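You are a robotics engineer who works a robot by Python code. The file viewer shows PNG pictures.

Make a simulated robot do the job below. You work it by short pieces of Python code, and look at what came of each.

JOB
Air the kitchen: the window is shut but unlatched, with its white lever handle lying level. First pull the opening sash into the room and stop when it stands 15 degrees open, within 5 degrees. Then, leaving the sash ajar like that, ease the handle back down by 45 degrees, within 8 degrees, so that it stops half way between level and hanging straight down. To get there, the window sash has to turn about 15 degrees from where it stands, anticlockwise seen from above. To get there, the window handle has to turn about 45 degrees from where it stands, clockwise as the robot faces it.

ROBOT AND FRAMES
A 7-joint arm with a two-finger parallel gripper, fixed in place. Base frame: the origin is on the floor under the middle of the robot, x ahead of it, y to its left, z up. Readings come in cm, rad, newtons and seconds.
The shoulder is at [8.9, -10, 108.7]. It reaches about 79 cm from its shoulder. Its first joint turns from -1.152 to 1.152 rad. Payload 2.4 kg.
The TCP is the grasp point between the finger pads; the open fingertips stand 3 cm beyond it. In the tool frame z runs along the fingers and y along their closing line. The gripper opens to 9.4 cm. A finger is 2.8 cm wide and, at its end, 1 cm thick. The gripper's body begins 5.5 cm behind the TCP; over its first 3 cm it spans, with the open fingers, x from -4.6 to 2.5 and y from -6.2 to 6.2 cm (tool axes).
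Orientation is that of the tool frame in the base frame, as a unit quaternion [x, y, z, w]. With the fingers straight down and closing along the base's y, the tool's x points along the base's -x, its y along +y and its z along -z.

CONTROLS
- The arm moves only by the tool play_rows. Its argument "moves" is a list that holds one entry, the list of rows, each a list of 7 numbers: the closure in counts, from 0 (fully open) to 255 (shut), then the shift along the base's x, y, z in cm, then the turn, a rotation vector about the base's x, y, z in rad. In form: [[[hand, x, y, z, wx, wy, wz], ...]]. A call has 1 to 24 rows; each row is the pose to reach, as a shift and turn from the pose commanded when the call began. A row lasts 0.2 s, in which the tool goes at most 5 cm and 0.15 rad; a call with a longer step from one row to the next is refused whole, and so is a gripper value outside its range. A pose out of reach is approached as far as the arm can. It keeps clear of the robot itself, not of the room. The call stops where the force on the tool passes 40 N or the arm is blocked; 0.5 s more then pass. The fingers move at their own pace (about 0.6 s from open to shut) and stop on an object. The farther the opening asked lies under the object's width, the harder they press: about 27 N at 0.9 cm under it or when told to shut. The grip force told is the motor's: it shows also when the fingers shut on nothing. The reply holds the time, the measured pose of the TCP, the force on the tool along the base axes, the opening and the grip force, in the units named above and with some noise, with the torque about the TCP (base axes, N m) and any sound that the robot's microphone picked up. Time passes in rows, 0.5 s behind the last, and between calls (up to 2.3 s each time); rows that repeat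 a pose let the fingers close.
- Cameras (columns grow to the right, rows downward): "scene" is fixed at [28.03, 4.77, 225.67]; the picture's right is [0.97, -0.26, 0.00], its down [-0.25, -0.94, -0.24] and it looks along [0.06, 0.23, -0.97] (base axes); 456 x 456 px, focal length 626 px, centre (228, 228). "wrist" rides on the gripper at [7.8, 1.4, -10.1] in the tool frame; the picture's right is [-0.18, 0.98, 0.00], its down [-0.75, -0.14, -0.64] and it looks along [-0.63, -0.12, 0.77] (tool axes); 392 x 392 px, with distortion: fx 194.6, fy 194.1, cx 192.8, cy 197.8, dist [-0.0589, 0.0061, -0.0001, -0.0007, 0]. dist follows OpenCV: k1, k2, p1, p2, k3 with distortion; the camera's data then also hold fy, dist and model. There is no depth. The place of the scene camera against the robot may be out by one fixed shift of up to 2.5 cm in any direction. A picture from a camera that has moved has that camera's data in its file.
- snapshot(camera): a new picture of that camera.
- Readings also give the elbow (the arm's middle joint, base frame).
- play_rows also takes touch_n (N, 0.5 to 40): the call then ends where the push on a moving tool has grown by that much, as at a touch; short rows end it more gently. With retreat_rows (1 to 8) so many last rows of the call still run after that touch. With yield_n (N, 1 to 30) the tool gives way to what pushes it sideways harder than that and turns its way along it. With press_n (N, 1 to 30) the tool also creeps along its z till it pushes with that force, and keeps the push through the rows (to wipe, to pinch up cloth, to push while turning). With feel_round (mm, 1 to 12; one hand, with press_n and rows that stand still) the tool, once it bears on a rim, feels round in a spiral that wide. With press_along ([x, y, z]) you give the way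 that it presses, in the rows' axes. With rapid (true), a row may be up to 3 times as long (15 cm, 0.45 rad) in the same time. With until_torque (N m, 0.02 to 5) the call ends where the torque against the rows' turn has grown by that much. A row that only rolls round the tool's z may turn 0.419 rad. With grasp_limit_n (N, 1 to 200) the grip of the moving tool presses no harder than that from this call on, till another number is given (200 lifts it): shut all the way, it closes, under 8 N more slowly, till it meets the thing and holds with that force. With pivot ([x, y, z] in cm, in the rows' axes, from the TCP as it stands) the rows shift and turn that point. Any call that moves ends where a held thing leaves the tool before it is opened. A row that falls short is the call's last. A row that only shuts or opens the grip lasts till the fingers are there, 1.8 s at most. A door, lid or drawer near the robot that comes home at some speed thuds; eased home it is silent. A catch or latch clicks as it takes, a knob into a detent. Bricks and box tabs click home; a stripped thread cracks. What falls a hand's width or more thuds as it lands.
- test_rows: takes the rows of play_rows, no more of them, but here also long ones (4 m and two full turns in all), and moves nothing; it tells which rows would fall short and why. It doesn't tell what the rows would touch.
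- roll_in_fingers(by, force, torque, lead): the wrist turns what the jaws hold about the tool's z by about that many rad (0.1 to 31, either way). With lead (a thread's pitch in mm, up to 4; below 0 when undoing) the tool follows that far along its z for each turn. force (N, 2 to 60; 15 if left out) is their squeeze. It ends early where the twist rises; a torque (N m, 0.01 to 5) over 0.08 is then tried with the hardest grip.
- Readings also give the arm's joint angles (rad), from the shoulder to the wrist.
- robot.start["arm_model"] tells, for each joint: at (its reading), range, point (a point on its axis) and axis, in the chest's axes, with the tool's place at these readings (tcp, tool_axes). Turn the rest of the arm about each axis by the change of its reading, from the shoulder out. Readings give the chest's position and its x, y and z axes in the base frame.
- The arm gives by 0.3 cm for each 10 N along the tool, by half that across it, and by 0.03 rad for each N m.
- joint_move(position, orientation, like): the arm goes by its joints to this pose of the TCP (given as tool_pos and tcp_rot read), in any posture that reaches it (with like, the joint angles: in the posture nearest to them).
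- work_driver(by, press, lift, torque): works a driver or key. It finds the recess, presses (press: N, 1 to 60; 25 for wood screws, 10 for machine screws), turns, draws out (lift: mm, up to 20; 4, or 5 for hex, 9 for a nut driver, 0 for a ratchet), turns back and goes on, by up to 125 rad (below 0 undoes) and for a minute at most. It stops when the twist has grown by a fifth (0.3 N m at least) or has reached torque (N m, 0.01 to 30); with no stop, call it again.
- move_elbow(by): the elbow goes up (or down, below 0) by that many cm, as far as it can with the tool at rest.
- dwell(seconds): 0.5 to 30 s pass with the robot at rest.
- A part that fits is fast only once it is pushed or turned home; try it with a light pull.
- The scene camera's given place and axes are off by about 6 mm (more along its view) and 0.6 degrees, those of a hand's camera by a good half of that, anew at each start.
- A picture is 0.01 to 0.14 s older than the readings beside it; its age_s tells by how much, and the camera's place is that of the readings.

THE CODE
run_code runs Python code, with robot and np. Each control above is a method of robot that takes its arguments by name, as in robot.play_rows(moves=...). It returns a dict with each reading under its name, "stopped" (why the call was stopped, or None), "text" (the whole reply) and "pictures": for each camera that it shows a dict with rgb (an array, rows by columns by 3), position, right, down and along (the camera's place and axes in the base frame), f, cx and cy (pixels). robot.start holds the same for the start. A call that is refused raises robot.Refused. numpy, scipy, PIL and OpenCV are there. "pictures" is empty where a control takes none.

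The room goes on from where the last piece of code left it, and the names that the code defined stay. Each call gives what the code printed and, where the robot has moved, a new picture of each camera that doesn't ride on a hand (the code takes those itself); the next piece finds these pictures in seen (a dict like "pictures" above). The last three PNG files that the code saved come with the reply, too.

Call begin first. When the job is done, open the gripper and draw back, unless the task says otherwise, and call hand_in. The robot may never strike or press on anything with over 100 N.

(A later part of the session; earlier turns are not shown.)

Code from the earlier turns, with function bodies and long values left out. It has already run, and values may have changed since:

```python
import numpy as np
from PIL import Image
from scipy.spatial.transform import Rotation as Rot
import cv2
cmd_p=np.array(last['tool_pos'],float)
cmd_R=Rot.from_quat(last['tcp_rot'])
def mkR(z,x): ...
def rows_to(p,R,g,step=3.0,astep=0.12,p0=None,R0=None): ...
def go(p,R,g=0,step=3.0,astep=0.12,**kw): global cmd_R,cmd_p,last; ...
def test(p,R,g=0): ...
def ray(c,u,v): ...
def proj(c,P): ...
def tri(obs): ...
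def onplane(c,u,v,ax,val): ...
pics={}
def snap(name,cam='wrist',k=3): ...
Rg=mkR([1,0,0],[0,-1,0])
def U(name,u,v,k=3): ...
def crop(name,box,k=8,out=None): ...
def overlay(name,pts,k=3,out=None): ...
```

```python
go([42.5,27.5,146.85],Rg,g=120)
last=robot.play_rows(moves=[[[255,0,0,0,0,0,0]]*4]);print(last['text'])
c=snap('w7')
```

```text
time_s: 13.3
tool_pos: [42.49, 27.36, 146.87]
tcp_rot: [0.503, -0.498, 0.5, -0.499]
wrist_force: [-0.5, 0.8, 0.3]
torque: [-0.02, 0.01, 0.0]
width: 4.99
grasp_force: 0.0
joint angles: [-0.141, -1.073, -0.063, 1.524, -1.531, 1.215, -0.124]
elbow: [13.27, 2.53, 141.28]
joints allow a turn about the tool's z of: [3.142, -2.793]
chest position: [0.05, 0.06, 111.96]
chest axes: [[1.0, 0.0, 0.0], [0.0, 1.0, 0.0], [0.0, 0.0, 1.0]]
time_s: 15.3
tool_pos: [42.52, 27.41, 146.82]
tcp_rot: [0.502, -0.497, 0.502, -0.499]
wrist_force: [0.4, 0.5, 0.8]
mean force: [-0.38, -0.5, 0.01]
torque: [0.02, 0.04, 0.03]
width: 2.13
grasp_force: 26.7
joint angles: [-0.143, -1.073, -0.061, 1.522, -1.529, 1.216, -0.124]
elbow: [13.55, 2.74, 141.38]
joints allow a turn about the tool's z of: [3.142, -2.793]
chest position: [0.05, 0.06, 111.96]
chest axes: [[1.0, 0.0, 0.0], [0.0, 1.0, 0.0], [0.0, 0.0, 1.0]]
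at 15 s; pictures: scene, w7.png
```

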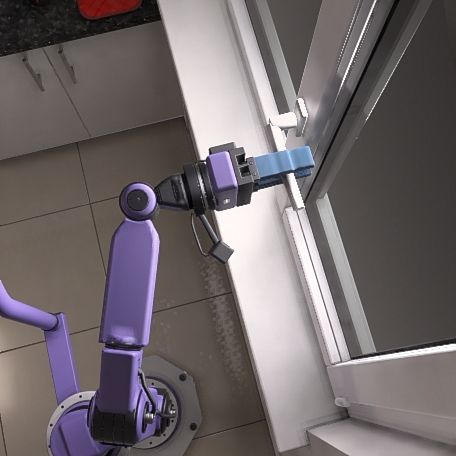

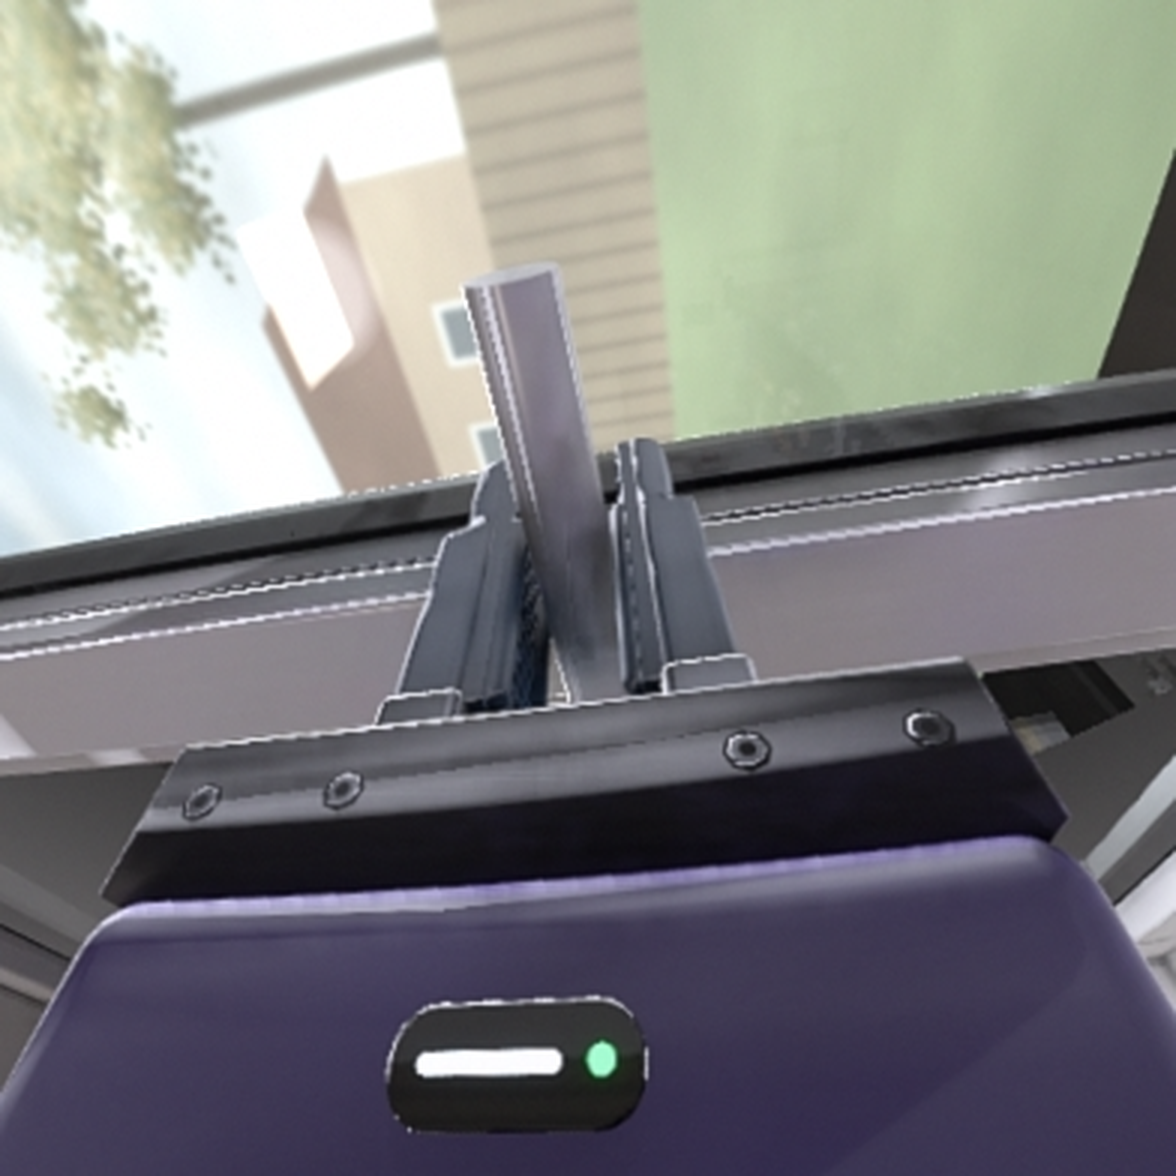

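```python
H=np.array([46.1,-5.1,0.]); P0=cmd_p.copy(); R0=cmd_R
HUB=np.array([42.5,33.8,146.82])
def pose(a,b=0):
    Rb=Rot.from_rotvec([np.radians(b),0,0]); Ra=Rot.from_rotvec([0,0,np.radians(a)])
    p=HUB+Rb.apply(P0-HUB); p=H+Ra.apply(p-H)
    return p,Ra*Rb*R0
def path(ab,g=255,hold=2,**kw):
    global last,cmd_p,cmd_R
    rows=[]
    for a,b in ab:
        p,R=pose(a,b); rows.append([g]+[float(x) for x in p-cmd_p]+[float(x) for x in (R*cmd_R.inv()).as_rotvec()])
    rows+= [rows[-1]]*hold
    last=robot.play_rows(moves=[rows],**kw);print(last['text'])
    if last['stopped']:
        print('STOPPED',last['stopped']);cmd_p=np.array(last['tool_pos']);cmd_R=Rot.from_quat(last['tcp_rot'])
    else: cmd_p,cmd_R=p,R
    print('aim',p,R.as_quat())
t=[]
for a,b in [(5,0),(10,0),(15,0),(15,8),(15,16),(15,24),(15,32),(15,40),(15,45)]:
    p,R=pose(a,b); t.append([255]+[float(x) for x in p-cmd_p]+[float(x) for x in (R*cmd_R.inv()).as_rotvec()])
print(robot.test_rows(moves=[t])['text'])
path([(a,0) for a in np.linspace(0,4,13)[1:]],hold=3)
c=snap('w8')
```

```text
every row is in reach
time_s: 18.4
tool_pos: [40.33, 27.19, 146.72]
tcp_rot: [0.52, -0.48, 0.482, -0.516]
wrist_force: [0.9, -1.0, -1.3]
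mean force: [1.31, -1.13, -0.28]
torque: [0.01, -0.05, 0.04]
width: 2.13
grasp_force: 26.9
joint angles: [-0.148, -1.127, -0.145, 1.604, -1.529, 1.204, -0.122]
elbow: [12.68, 0.49, 141.49]
joints allow a turn about the tool's z of: [3.142, -2.793]
chest position: [0.06, 0.06, 111.96]
chest axes: [[1.0, 0.0, -0.0001], [0.0, 1.0, 0.0], [0.0001, 0.0, 1.0]]
aim [ 40.235  27.169 146.85 ] [ 0.517 -0.482  0.482 -0.517]
at 18 s; pictures: scene, w8.png
```

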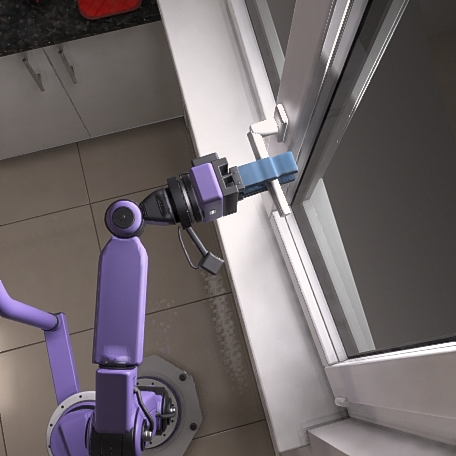

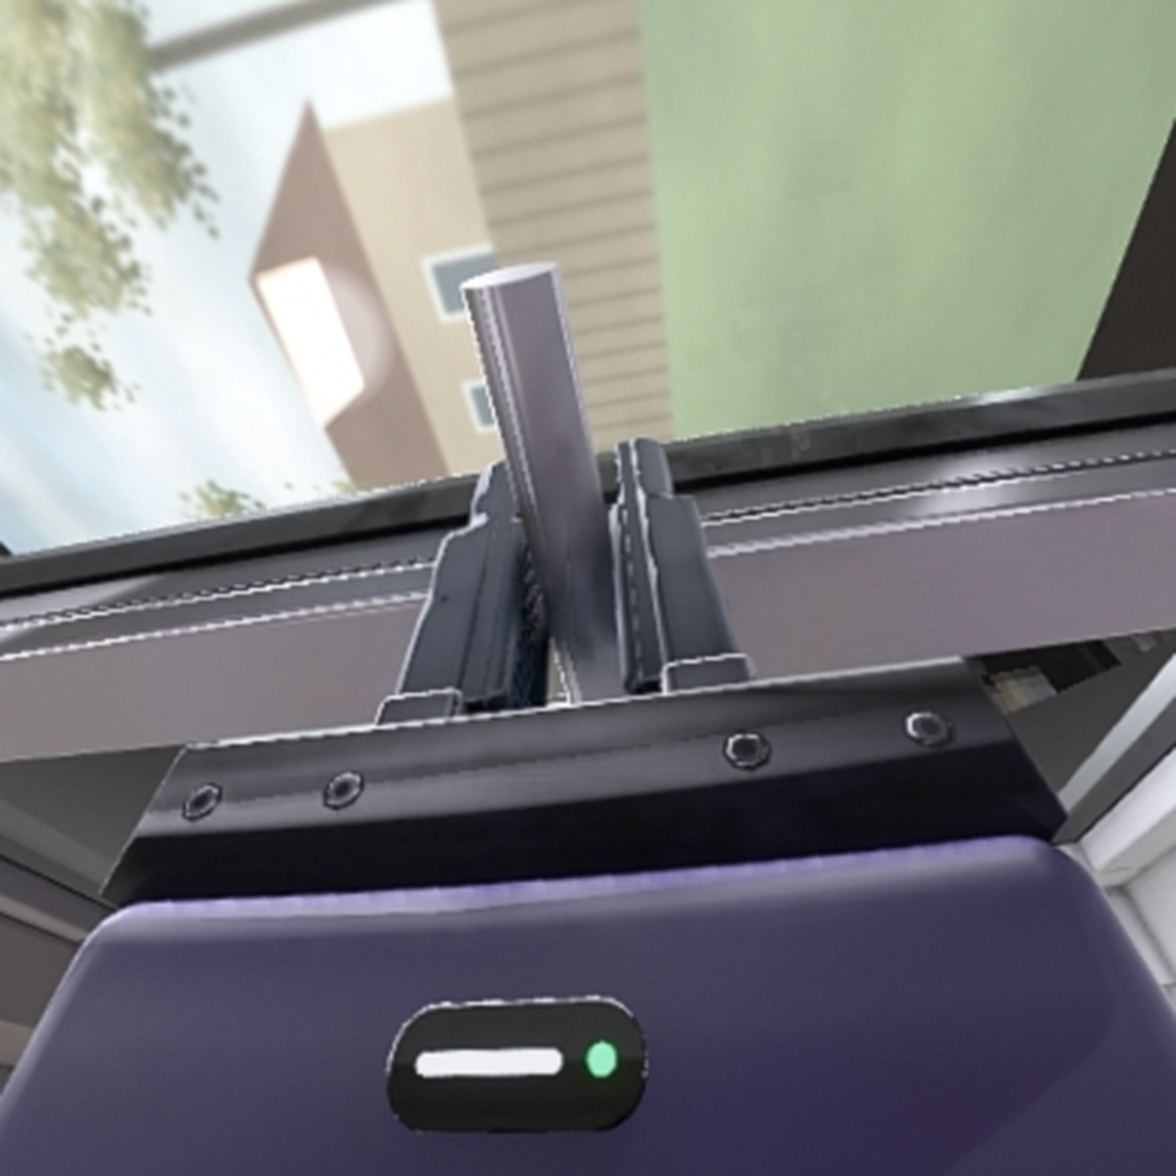

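```python
path([(a,0) for a in np.linspace(4,15.1,21)[1:]],hold=3)
c=snap('w9')
```

```text
time_s: 23.1
tool_pos: [34.2, 25.5, 146.7]
tcp_rot: [0.561, -0.429, 0.432, -0.561]
wrist_force: [2.6, -4.2, -3.7]
mean force: [2.73, -4.07, -3.29]
torque: [0.02, -0.02, 0.11]
width: 2.13
grasp_force: 27.1
joint angles: [-0.12, -1.354, -0.346, 1.773, -1.518, 1.216, -0.155]
elbow: [12.53, -5.59, 140.48]
joints allow a turn about the tool's z of: [3.142, -2.793]
chest position: [0.07, 0.05, 111.96]
chest axes: [[1.0, 0.0, -0.0002], [0.0, 1.0, 0.0001], [0.0002, -0.0001, 1.0]]
aim [ 34.132  25.437 146.85 ] [ 0.561 -0.43   0.43  -0.561]
at 23 s; pictures: scene, w9.png
```

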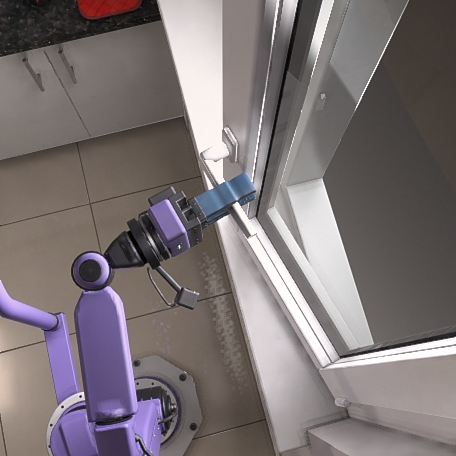

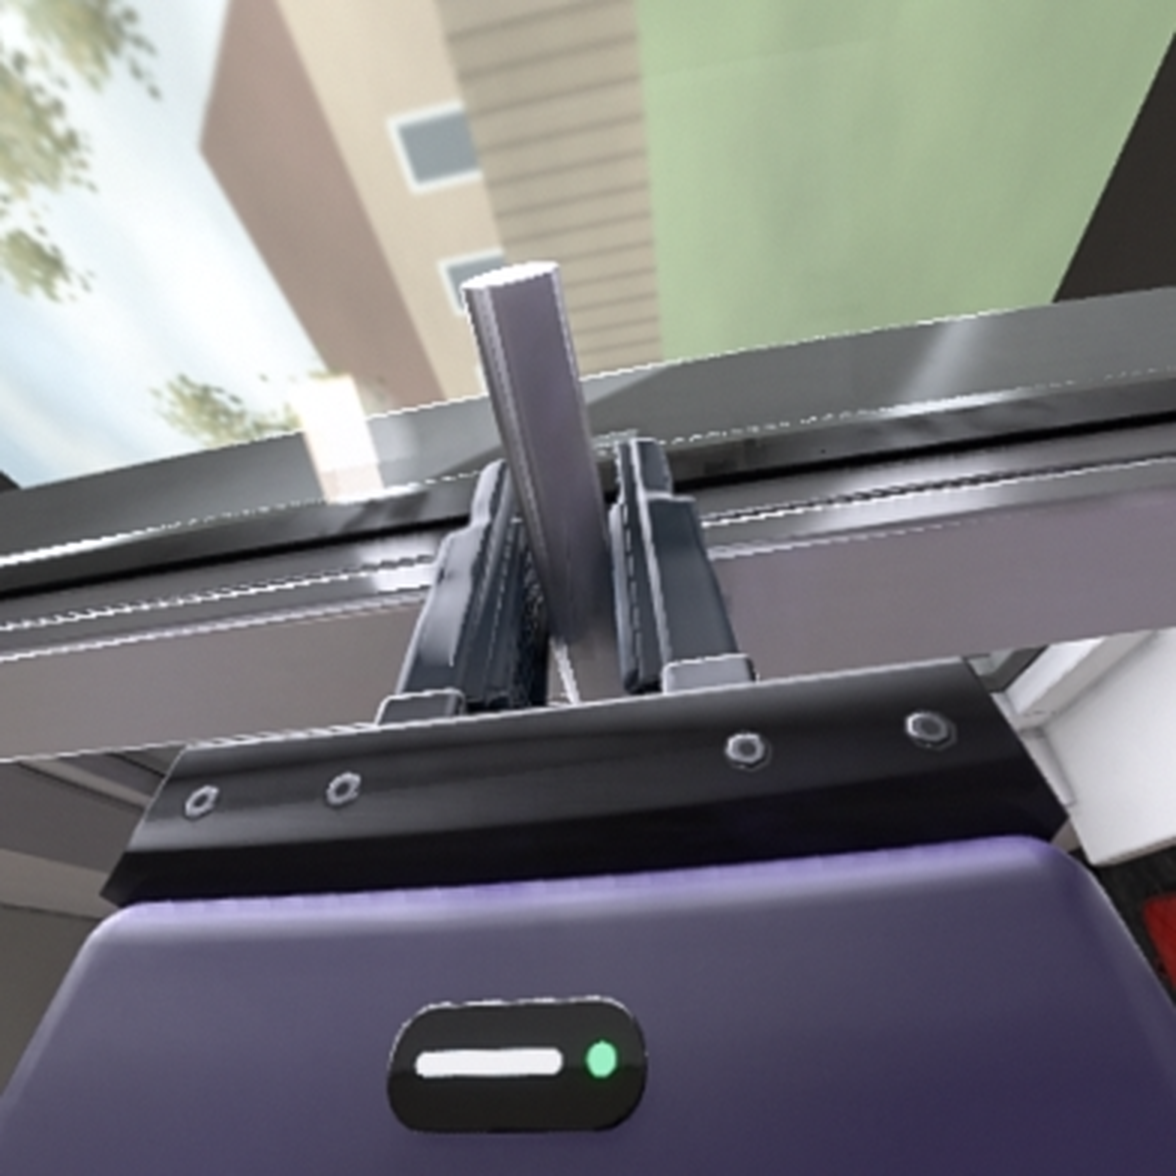

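```python
snap('s1','scene')
crop('s0',(230,190,380,380),6)
crop('s1',(230,190,380,380),6)
```

```text
at 23 s; pictures: s1.png, s0c.png, s1c.png
```

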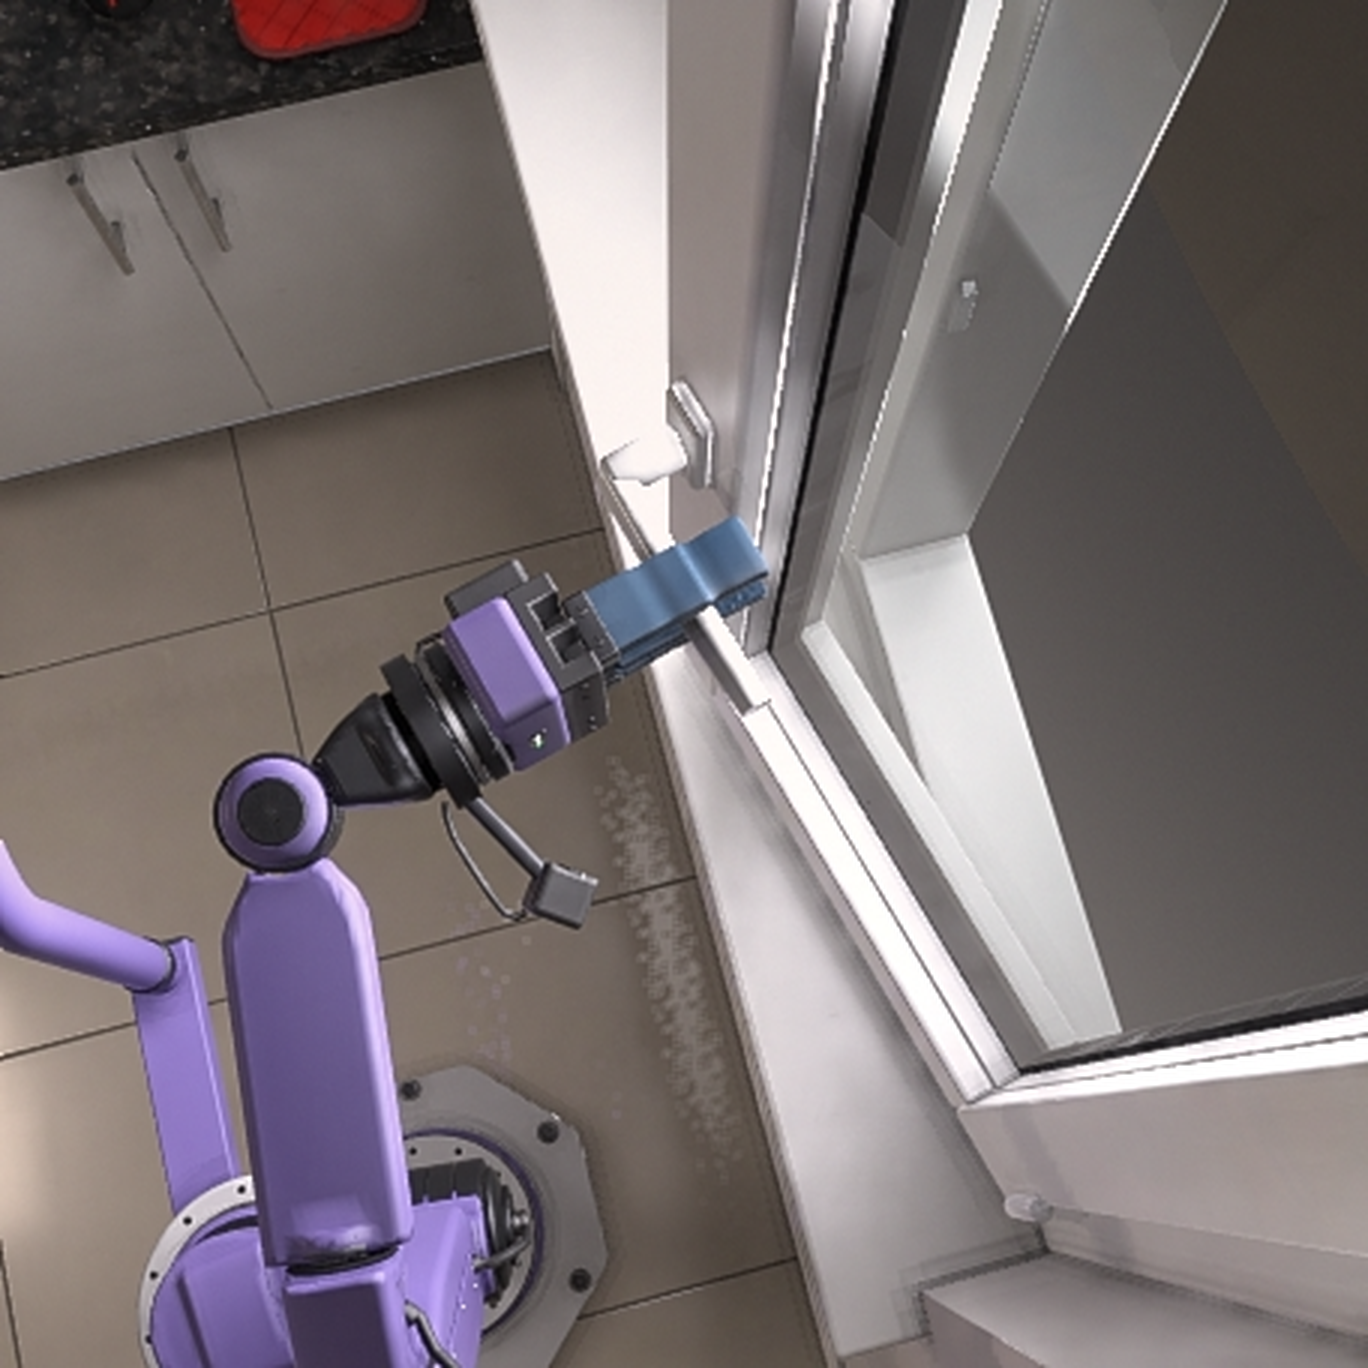

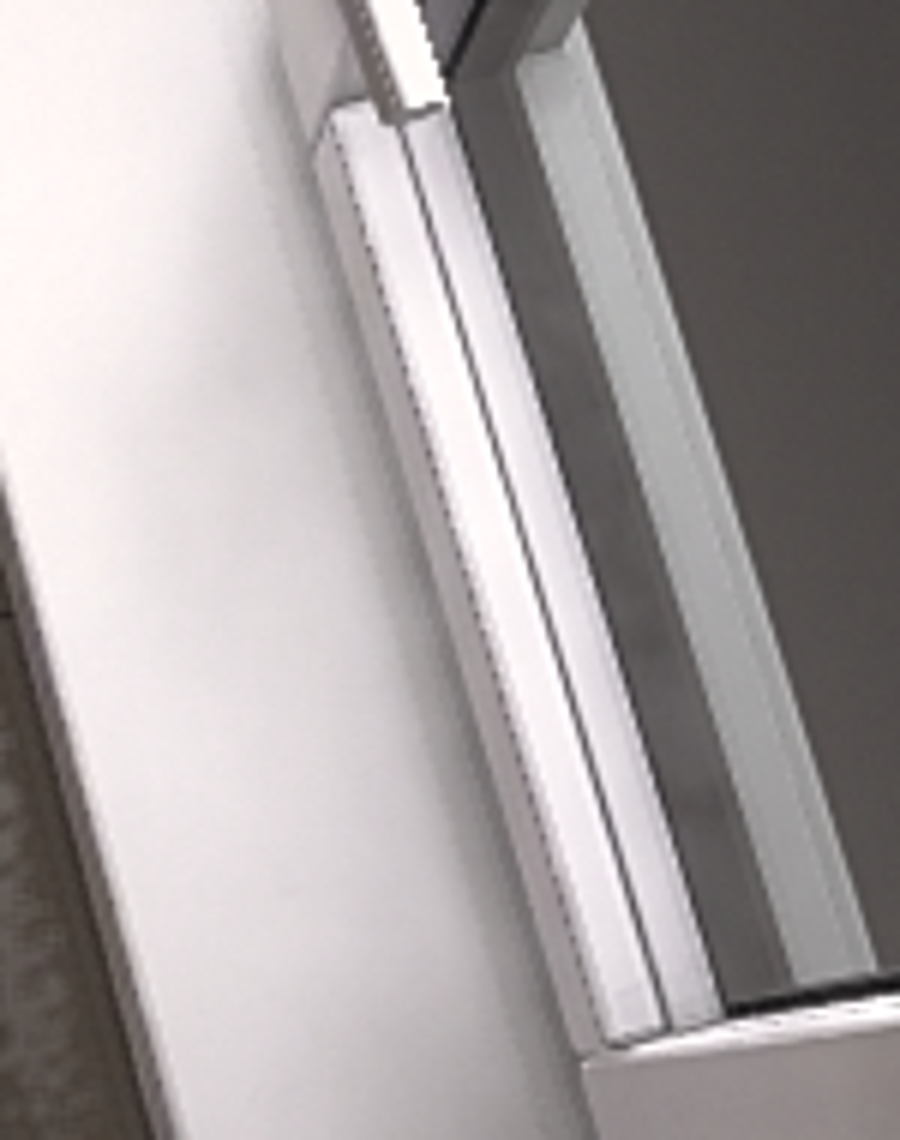

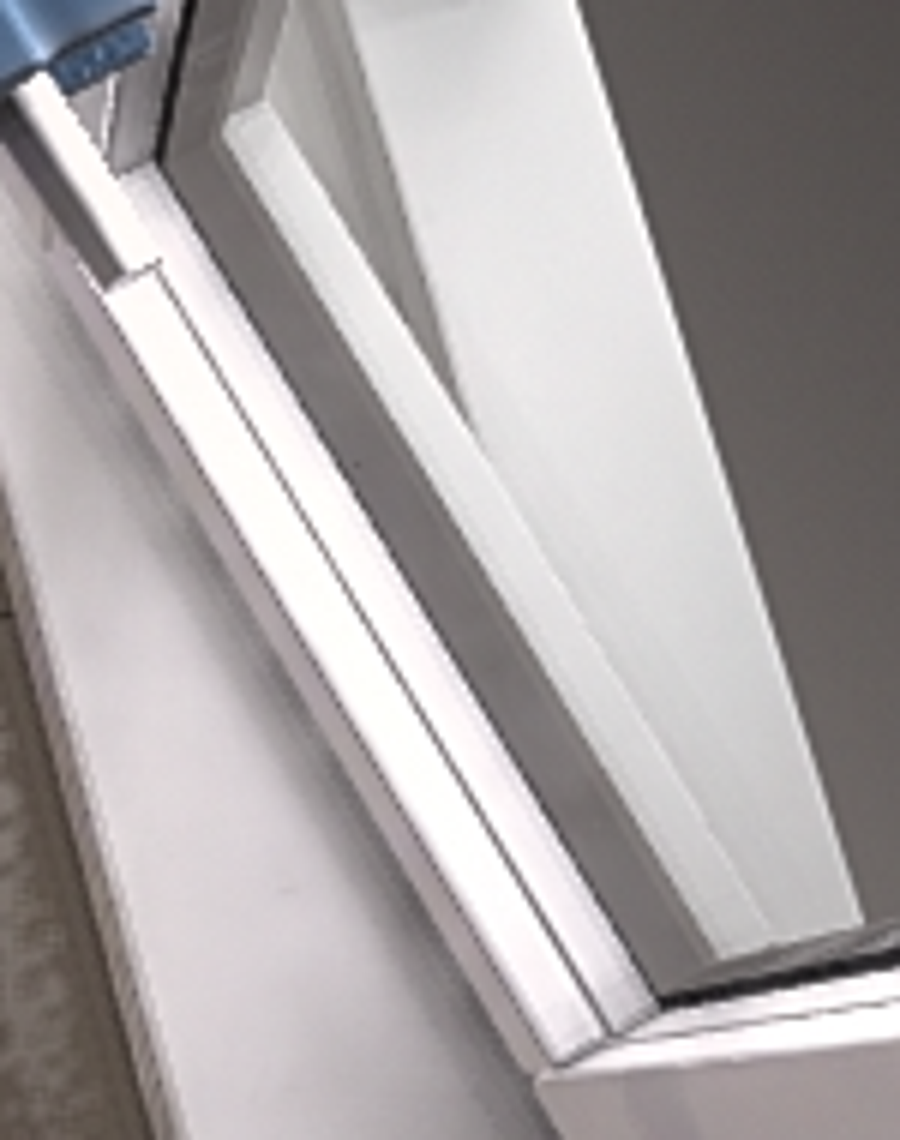

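```python
def railang(name,a,b,box=(230,190),k=6):
    P=[onplane(pics[name],box[0]+(u+.5)/k-.5,box[1]+(v+.5)/k-.5,2,113) for u,v in (a,b)]
    d=P[0]-P[1];return np.degrees(np.arctan2(-d[0],d[1]))
a0=railang('s0',(402,130),(667,1028)); a1=railang('s1',(160,275),(610,1033))
print(a0,a1,a1-a0)
if abs(a1-a0-15)<2:
    path([(15.1,b) for b in np.linspace(0,12,13)[1:]],hold=3)
    c=snap('w10')
```

```text
-0.37821491659205175 14.69656258846419 15.074777505056241
time_s: 26.2
tool_pos: [34.08, 25.55, 146.78]
tcp_rot: [-0.515, 0.475, -0.379, 0.605]
wrist_force: [0.2, 0.8, 28.3]
mean force: [0.75, 1.58, 28.26]
torque: [-0.89, -0.1, 0.09]
width: 2.54
grasp_force: 27.0
joint angles: [-0.136, -1.346, -0.358, 1.792, -1.538, 1.215, 0.045]
elbow: [12.64, -5.89, 140.22]
joints allow a turn about the tool's z of: [2.967, -3.142]
chest position: [0.03, 0.05, 111.96]
chest axes: [[1.0, 0.0, 0.0002], [0.0, 1.0, 0.0001], [-0.0002, -0.0001, 1.0]]
aim [ 34.098  25.563 145.54 ] [ 0.513 -0.486  0.369 -0.603]
at 26 s; pictures: scene, w10.png
```

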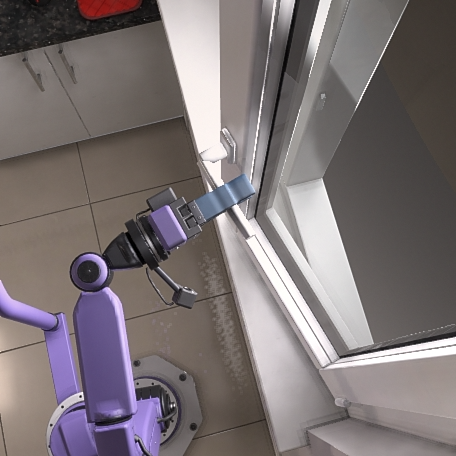

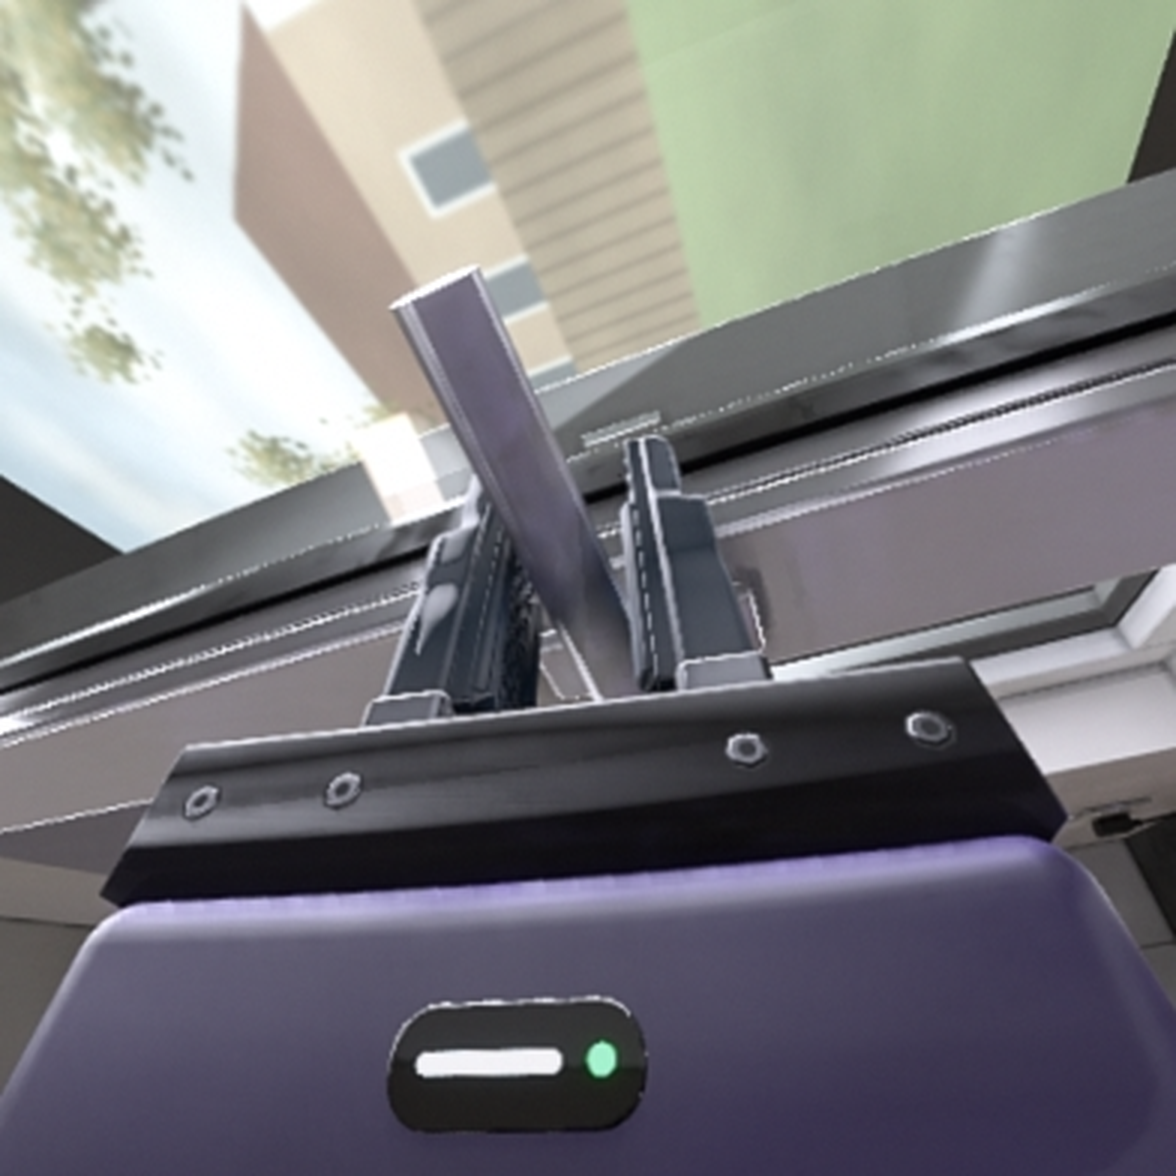

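```python
path([(15.1,b) for b in np.linspace(12,1,9)[1:]],hold=3)
last=robot.play_rows(moves=[[[120,0,0,0,0,0,0]]*3]);print(last['text'])
p,R=pose(15.1,0); zt=R.apply([0,0,1])
go(p-zt*6,R,g=120,step=1.5)
c=snap('w11')
def sashpt(P,a=15.1): return H+Rot.from_rotvec([0,0,np.radians(a)]).apply(np.array(P,float)-H)
overlay('w11',sashpt([[42.07,21.47,146.55],[41.85,33.85,146.7],[46.25,33.8,143.17],[46.3,33.8,150.4],[41.9,27.5,146.65]]))
```

```text
time_s: 29.1
tool_pos: [34.13, 25.51, 146.74]
tcp_rot: [-0.56, 0.434, -0.427, 0.562]
wrist_force: [0.2, 0.3, 3.7]
mean force: [0.24, -0.48, -0.03]
torque: [-0.21, 0.01, -0.09]
width: 2.12
grasp_force: 26.5
joint angles: [-0.131, -1.347, -0.351, 1.773, -1.513, 1.22, -0.148]
elbow: [12.74, -5.77, 140.22]
joints allow a turn about the tool's z of: [3.142, -2.793]
chest position: [0.05, 0.06, 111.96]
chest axes: [[1.0, 0.0, 0.0], [0.0, 1.0, 0.0], [0.0, 0.0, 1.0]]
aim [ 34.132  25.437 146.74 ] [ 0.558 -0.435  0.425 -0.565]
time_s: 30.3
tool_pos: [34.25, 25.5, 146.62]
tcp_rot: [-0.557, 0.435, -0.425, 0.565]
wrist_force: [0.2, -0.3, -0.1]
mean force: [-0.03, 0.07, 0.62]
torque: [0.04, -0.01, -0.02]
width: 4.91
grasp_force: 0.0
joint angles: [-0.131, -1.347, -0.351, 1.782, -1.52, 1.218, -0.133]
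elbow: [12.56, -5.89, 140.33]
joints allow a turn about the tool's z of: [3.142, -2.793]
chest position: [0.05, 0.06, 111.96]
chest axes: [[1.0, 0.0, 0.0], [0.0, 1.0, 0.0], [0.0, 0.0, 1.0]]
time_s: 31.7
tool_pos: [28.19, 23.83, 146.89]
tcp_rot: [-0.561, 0.43, -0.431, 0.562]
wrist_force: [0.3, 0.4, 0.4]
torque: [0.01, 0.0, -0.01]
width: 4.91
grasp_force: 0.1
joint angles: [-0.298, -1.517, -0.464, 1.848, -1.569, 1.552, -0.188]
elbow: [15.44, -6.4, 139.3]
joints allow a turn about the tool's z of: [3.142, -2.793]
chest position: [0.05, 0.06, 111.96]
chest axes: [[1.0, 0.0, 0.0], [0.0, 1.0, 0.0], [0.0, 0.0, 1.0]]
at 32 s; pictures: scene, w11.png
```

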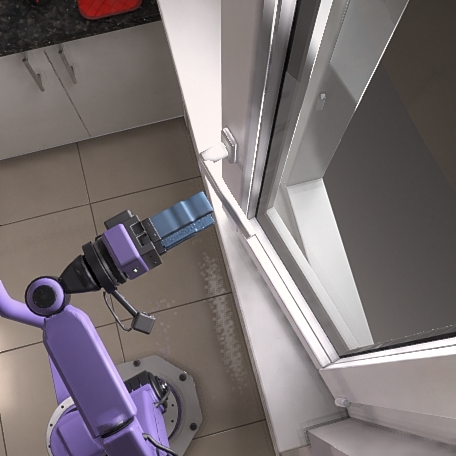

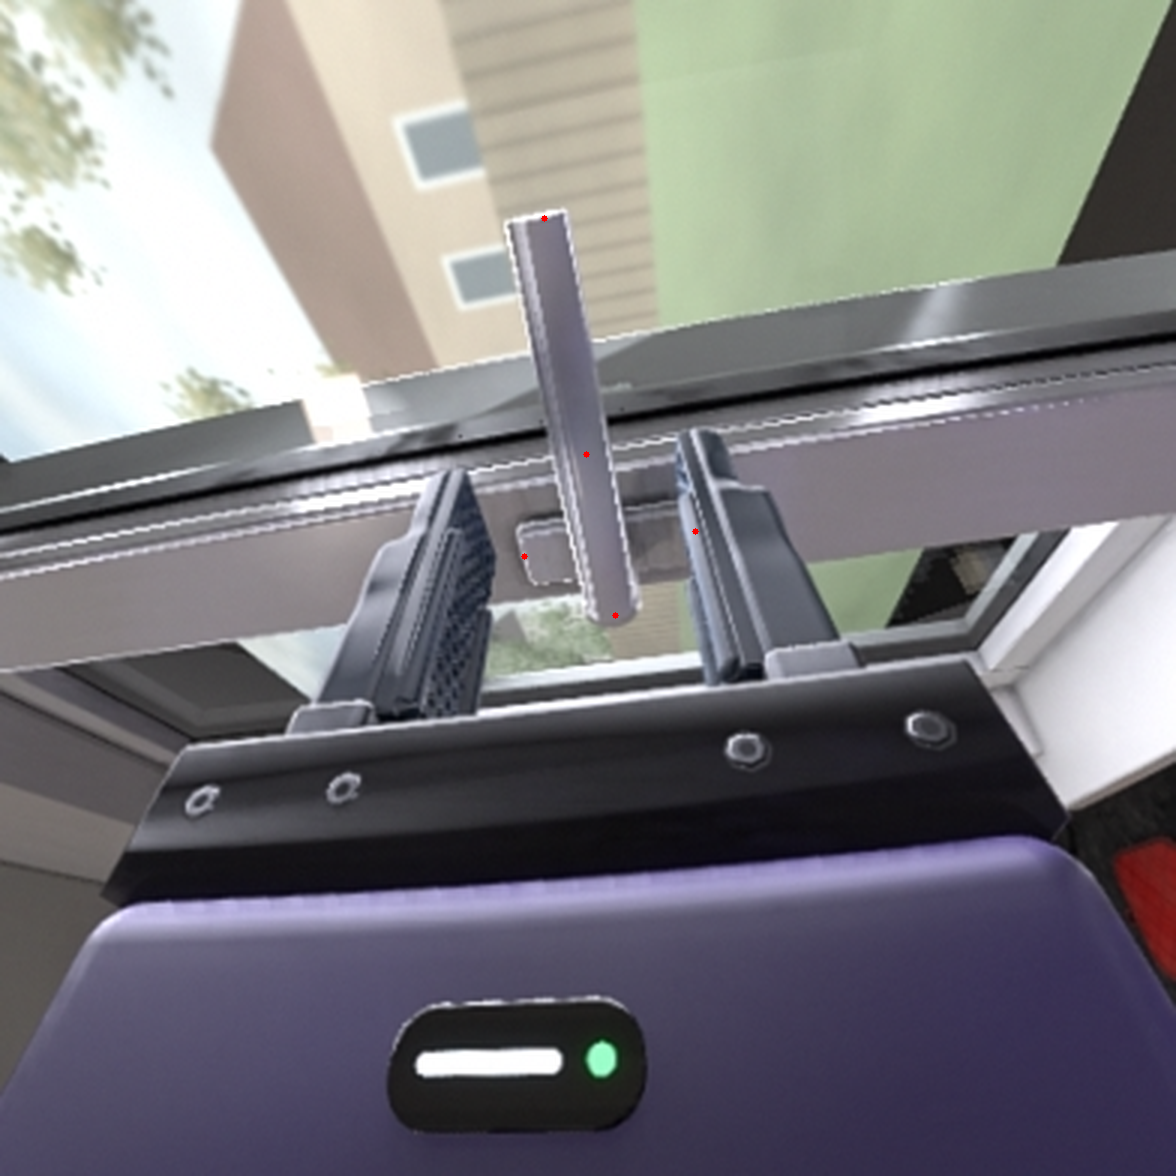

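```python
P0=np.array([42.6,23.3,146.75])
p,R=pose(15.1,0); zt=R.apply([0,0,1])
go(p-zt*6,R,g=120,step=1.5)
go(p,R,g=120,step=1,touch_n=6)
last=robot.play_rows(moves=[[[255,0,0,0,0,0,0]]*4]);print(last['text'])
c=snap('w12')
```

```text
time_s: 32.7
tool_pos: [29.43, 19.86, 146.77]
tcp_rot: [-0.561, 0.43, -0.431, 0.562]
wrist_force: [0.6, -0.2, 0.1]
torque: [-0.02, 0.01, -0.01]
width: 4.91
grasp_force: 0.0
joint angles: [-0.255, -1.541, -0.583, 1.915, -1.564, 1.532, -0.241]
elbow: [16.18, -9.9, 137.69]
joints allow a turn about the tool's z of: [3.316, -2.793]
chest position: [0.05, 0.06, 111.96]
chest axes: [[1.0, 0.0, 0.0], [0.0, 1.0, 0.0], [0.0, 0.0, 1.0]]
time_s: 35.5
tool_pos: [35.46, 21.5, 146.7]
tcp_rot: [0.561, -0.43, 0.431, -0.56]
wrist_force: [0.1, 0.0, -0.3]
torque: [0.01, 0.0, 0.06]
width: 4.91
grasp_force: 0.2
joint angles: [-0.061, -1.323, -0.447, 1.843, -1.489, 1.129, -0.197]
elbow: [11.58, -9.47, 139.15]
joints allow a turn about the tool's z of: [3.316, -2.793]
chest position: [0.05, 0.06, 111.96]
chest axes: [[1.0, 0.0, 0.0], [0.0, 1.0, 0.0], [0.0, 0.0, 1.0]]
time_s: 37.1
tool_pos: [35.29, 21.47, 146.78]
tcp_rot: [-0.561, 0.43, -0.431, 0.561]
wrist_force: [0.1, 1.0, 3.7]
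mean force: [-0.1, 0.03, 1.55]
torque: [0.04, -0.06, -0.01]
width: 2.12
grasp_force: 26.8
joint angles: [-0.063, -1.325, -0.449, 1.841, -1.489, 1.133, -0.197]
elbow: [11.58, -9.47, 139.15]
joints allow a turn about the tool's z of: [3.316, -2.793]
chest position: [0.05, 0.06, 111.96]
chest axes: [[1.0, 0.0, 0.0], [0.0, 1.0, 0.0], [0.0, 0.0, 1.0]]
at 37 s; pictures: scene, w12.png
```

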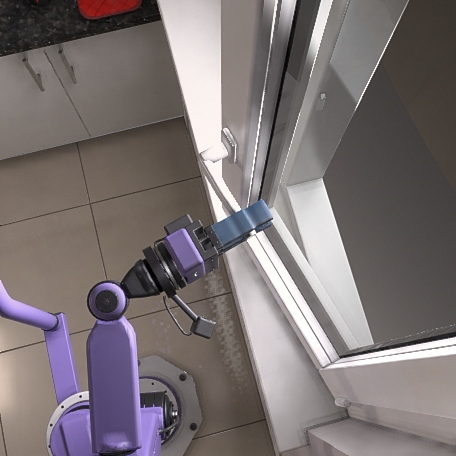

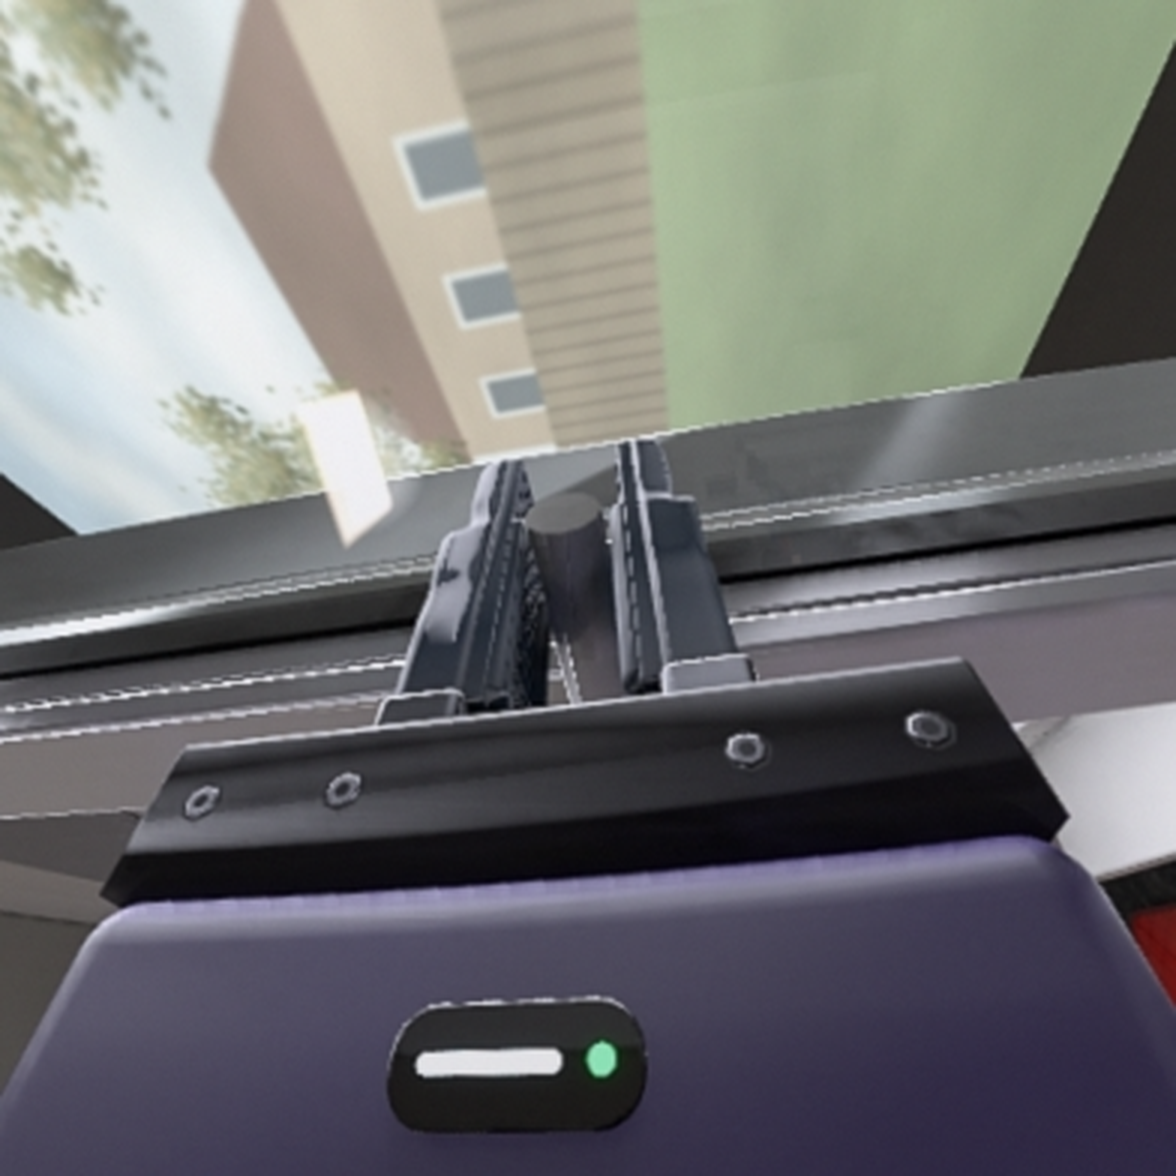

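```python
import io,contextlib
def state():
    p=np.array(last['tool_pos']);Ra=Rot.from_rotvec([0,0,np.radians(15.1)])
    q=H+Ra.inv().apply(p-H)-HUB
    F=Ra.inv().apply(last.get('mean force',last['wrist_force']));T=Ra.inv().apply(last['torque'])
    tq=T[0]+(q[1]*F[2]-q[2]*F[1])/100
    roll=np.degrees((Ra.inv()*Rot.from_quat(last['tcp_rot'])*R0.inv()).as_rotvec())
    snd=[l for l in last['text'].split('\n') if 'sound' in l or 'heard' in l or 'click' in l]
    print('pos angle %.1f r %.2f dx %.2f'%(np.degrees(np.arctan2(-q[2],-q[1])),np.hypot(q[1],q[2]),q[0]),'roll',roll,'F',F,'Tx %.2f hub torque %.2f'%(T[0],tq),'w',last['width'],last['stopped'],snd)
    return F
b=0
while b<14:
    with contextlib.redirect_stdout(io.StringIO()):
        path([(15.1,b+x) for x in (0.5,1,1.5,2)],hold=3)
    b+=2; print(b,end=': ');F=state()
    if np.linalg.norm(F)>31 or last['stopped']: break
c=snap('w13')
```

```text
2: pos angle 0.6 r 10.47 dx 0.08 roll [ 0.731 -0.155  0.01 ] F [ 0.552  1.394 11.62 ] Tx -0.57 hub torque -1.79 w 2.12 None []
4: pos angle 0.8 r 10.40 dx -0.03 roll [ 2.484 -0.445  0.301] F [ 0.787  0.575 19.81 ] Tx -0.78 hub torque -2.83 w 2.19 None []
6: pos angle 1.2 r 10.44 dx -0.04 roll [ 4.484 -0.652  0.381] F [-1.369  1.374 21.04 ] Tx -0.71 hub torque -2.90 w 2.22 None []
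8: pos angle 3.4 r 10.48 dx 0.04 roll [ 6.558 -0.696  0.154] F [ 1.328  0.698 21.11 ] Tx -0.67 hub torque -2.87 w 2.22 None []
10: pos angle 5.8 r 10.45 dx 0.05 roll [ 8.945 -0.607  0.233] F [-0.322 -1.425 20.61 ] Tx -0.70 hub torque -2.86 w 2.22 None []
12: pos angle 8.1 r 10.55 dx -0.23 roll [10.768 -0.443  0.199] F [-0.367 -1.206 20.62 ] Tx -0.72 hub torque -2.89 w 2.22 None []
14: pos angle 10.4 r 10.57 dx 0.07 roll [12.914 -0.438  0.165] F [-0.65  -0.757 20.96 ] Tx -0.67 hub torque -2.86 w 2.22 None []
at 48 s; pictures: scene, w13.png
```

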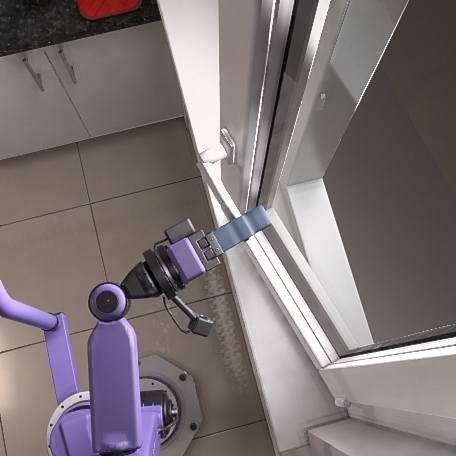

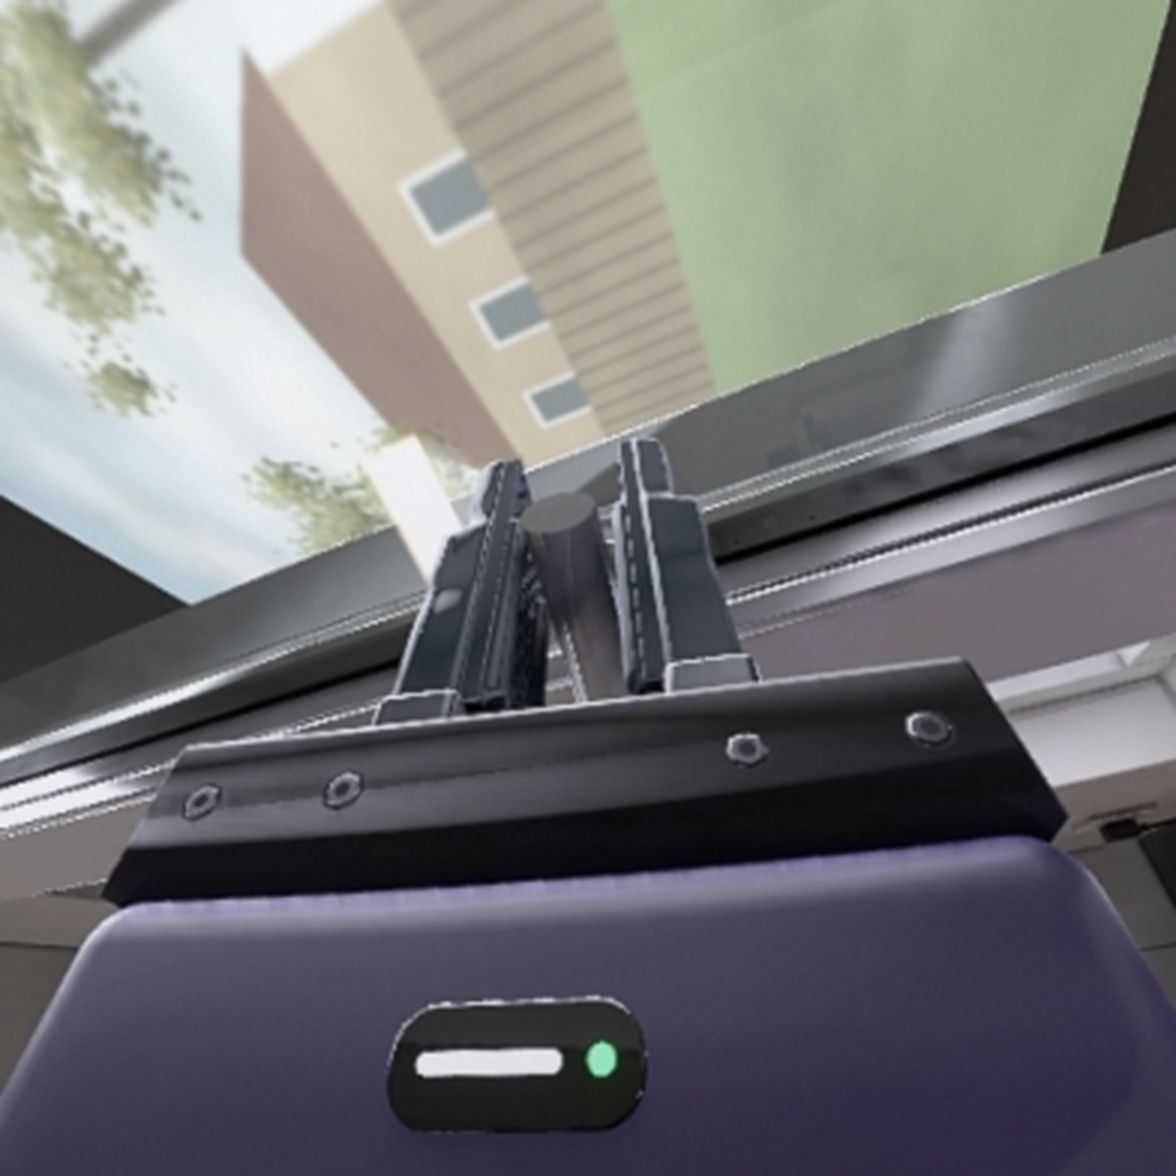

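```python
for b2 in (22,30,38,44):
    with contextlib.redirect_stdout(io.StringIO()):
        path([(15.1,x) for x in np.linspace(b,b2,11)[1:]],hold=3)
    b=b2; print(b,end=': ');F=state()
    if np.linalg.norm(F)>31 or last['stopped']: break
print(last['text'])
c=snap('w14')
```

```text
22: pos angle 17.5 r 10.48 dx 0.06 roll [20.737 -0.54  -0.026] F [-0.216 -5.1   20.39 ] Tx -0.61 hub torque -2.81 w 2.22 None []
30: pos angle 25.9 r 10.38 dx 0.19 roll [28.969 -0.919 -0.142] F [ 0.264 -6.276 21.63 ] Tx -0.54 hub torque -2.84 w 2.22 None []
38: pos angle 33.6 r 10.43 dx 0.14 roll [37.071 -0.796 -0.184] F [ 0.859 -7.948 19.38 ] Tx -0.73 hub torque -2.87 w 2.22 None []
44: pos angle 39.5 r 10.42 dx 0.18 roll [42.936 -0.959 -0.155] F [ 0.311 -9.52  20.25 ] Tx -0.62 hub torque -2.88 w 2.22 None []
time_s: 58.4
tool_pos: [34.76, 23.8, 140.19]
tcp_rot: [-0.36, 0.603, -0.199, 0.684]
wrist_force: [3.2, -9.9, 18.8]
mean force: [2.78, -9.11, 20.25]
torque: [-0.62, -0.1, 0.06]
width: 2.22
grasp_force: 27.4
joint angles: [-0.18, -1.246, -0.452, 2.1, -1.618, 1.175, 0.84]
elbow: [12.08, -7.95, 139.32]
joints allow a turn about the tool's z of: [2.094, -3.84]
chest position: [0.04, 0.02, 111.96]
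chest axes: [[1.0, 0.0, 0.0001], [0.0, 1.0, 0.0004], [-0.0001, -0.0004, 1.0]]
at 58 s; pictures: scene, w14.png
```

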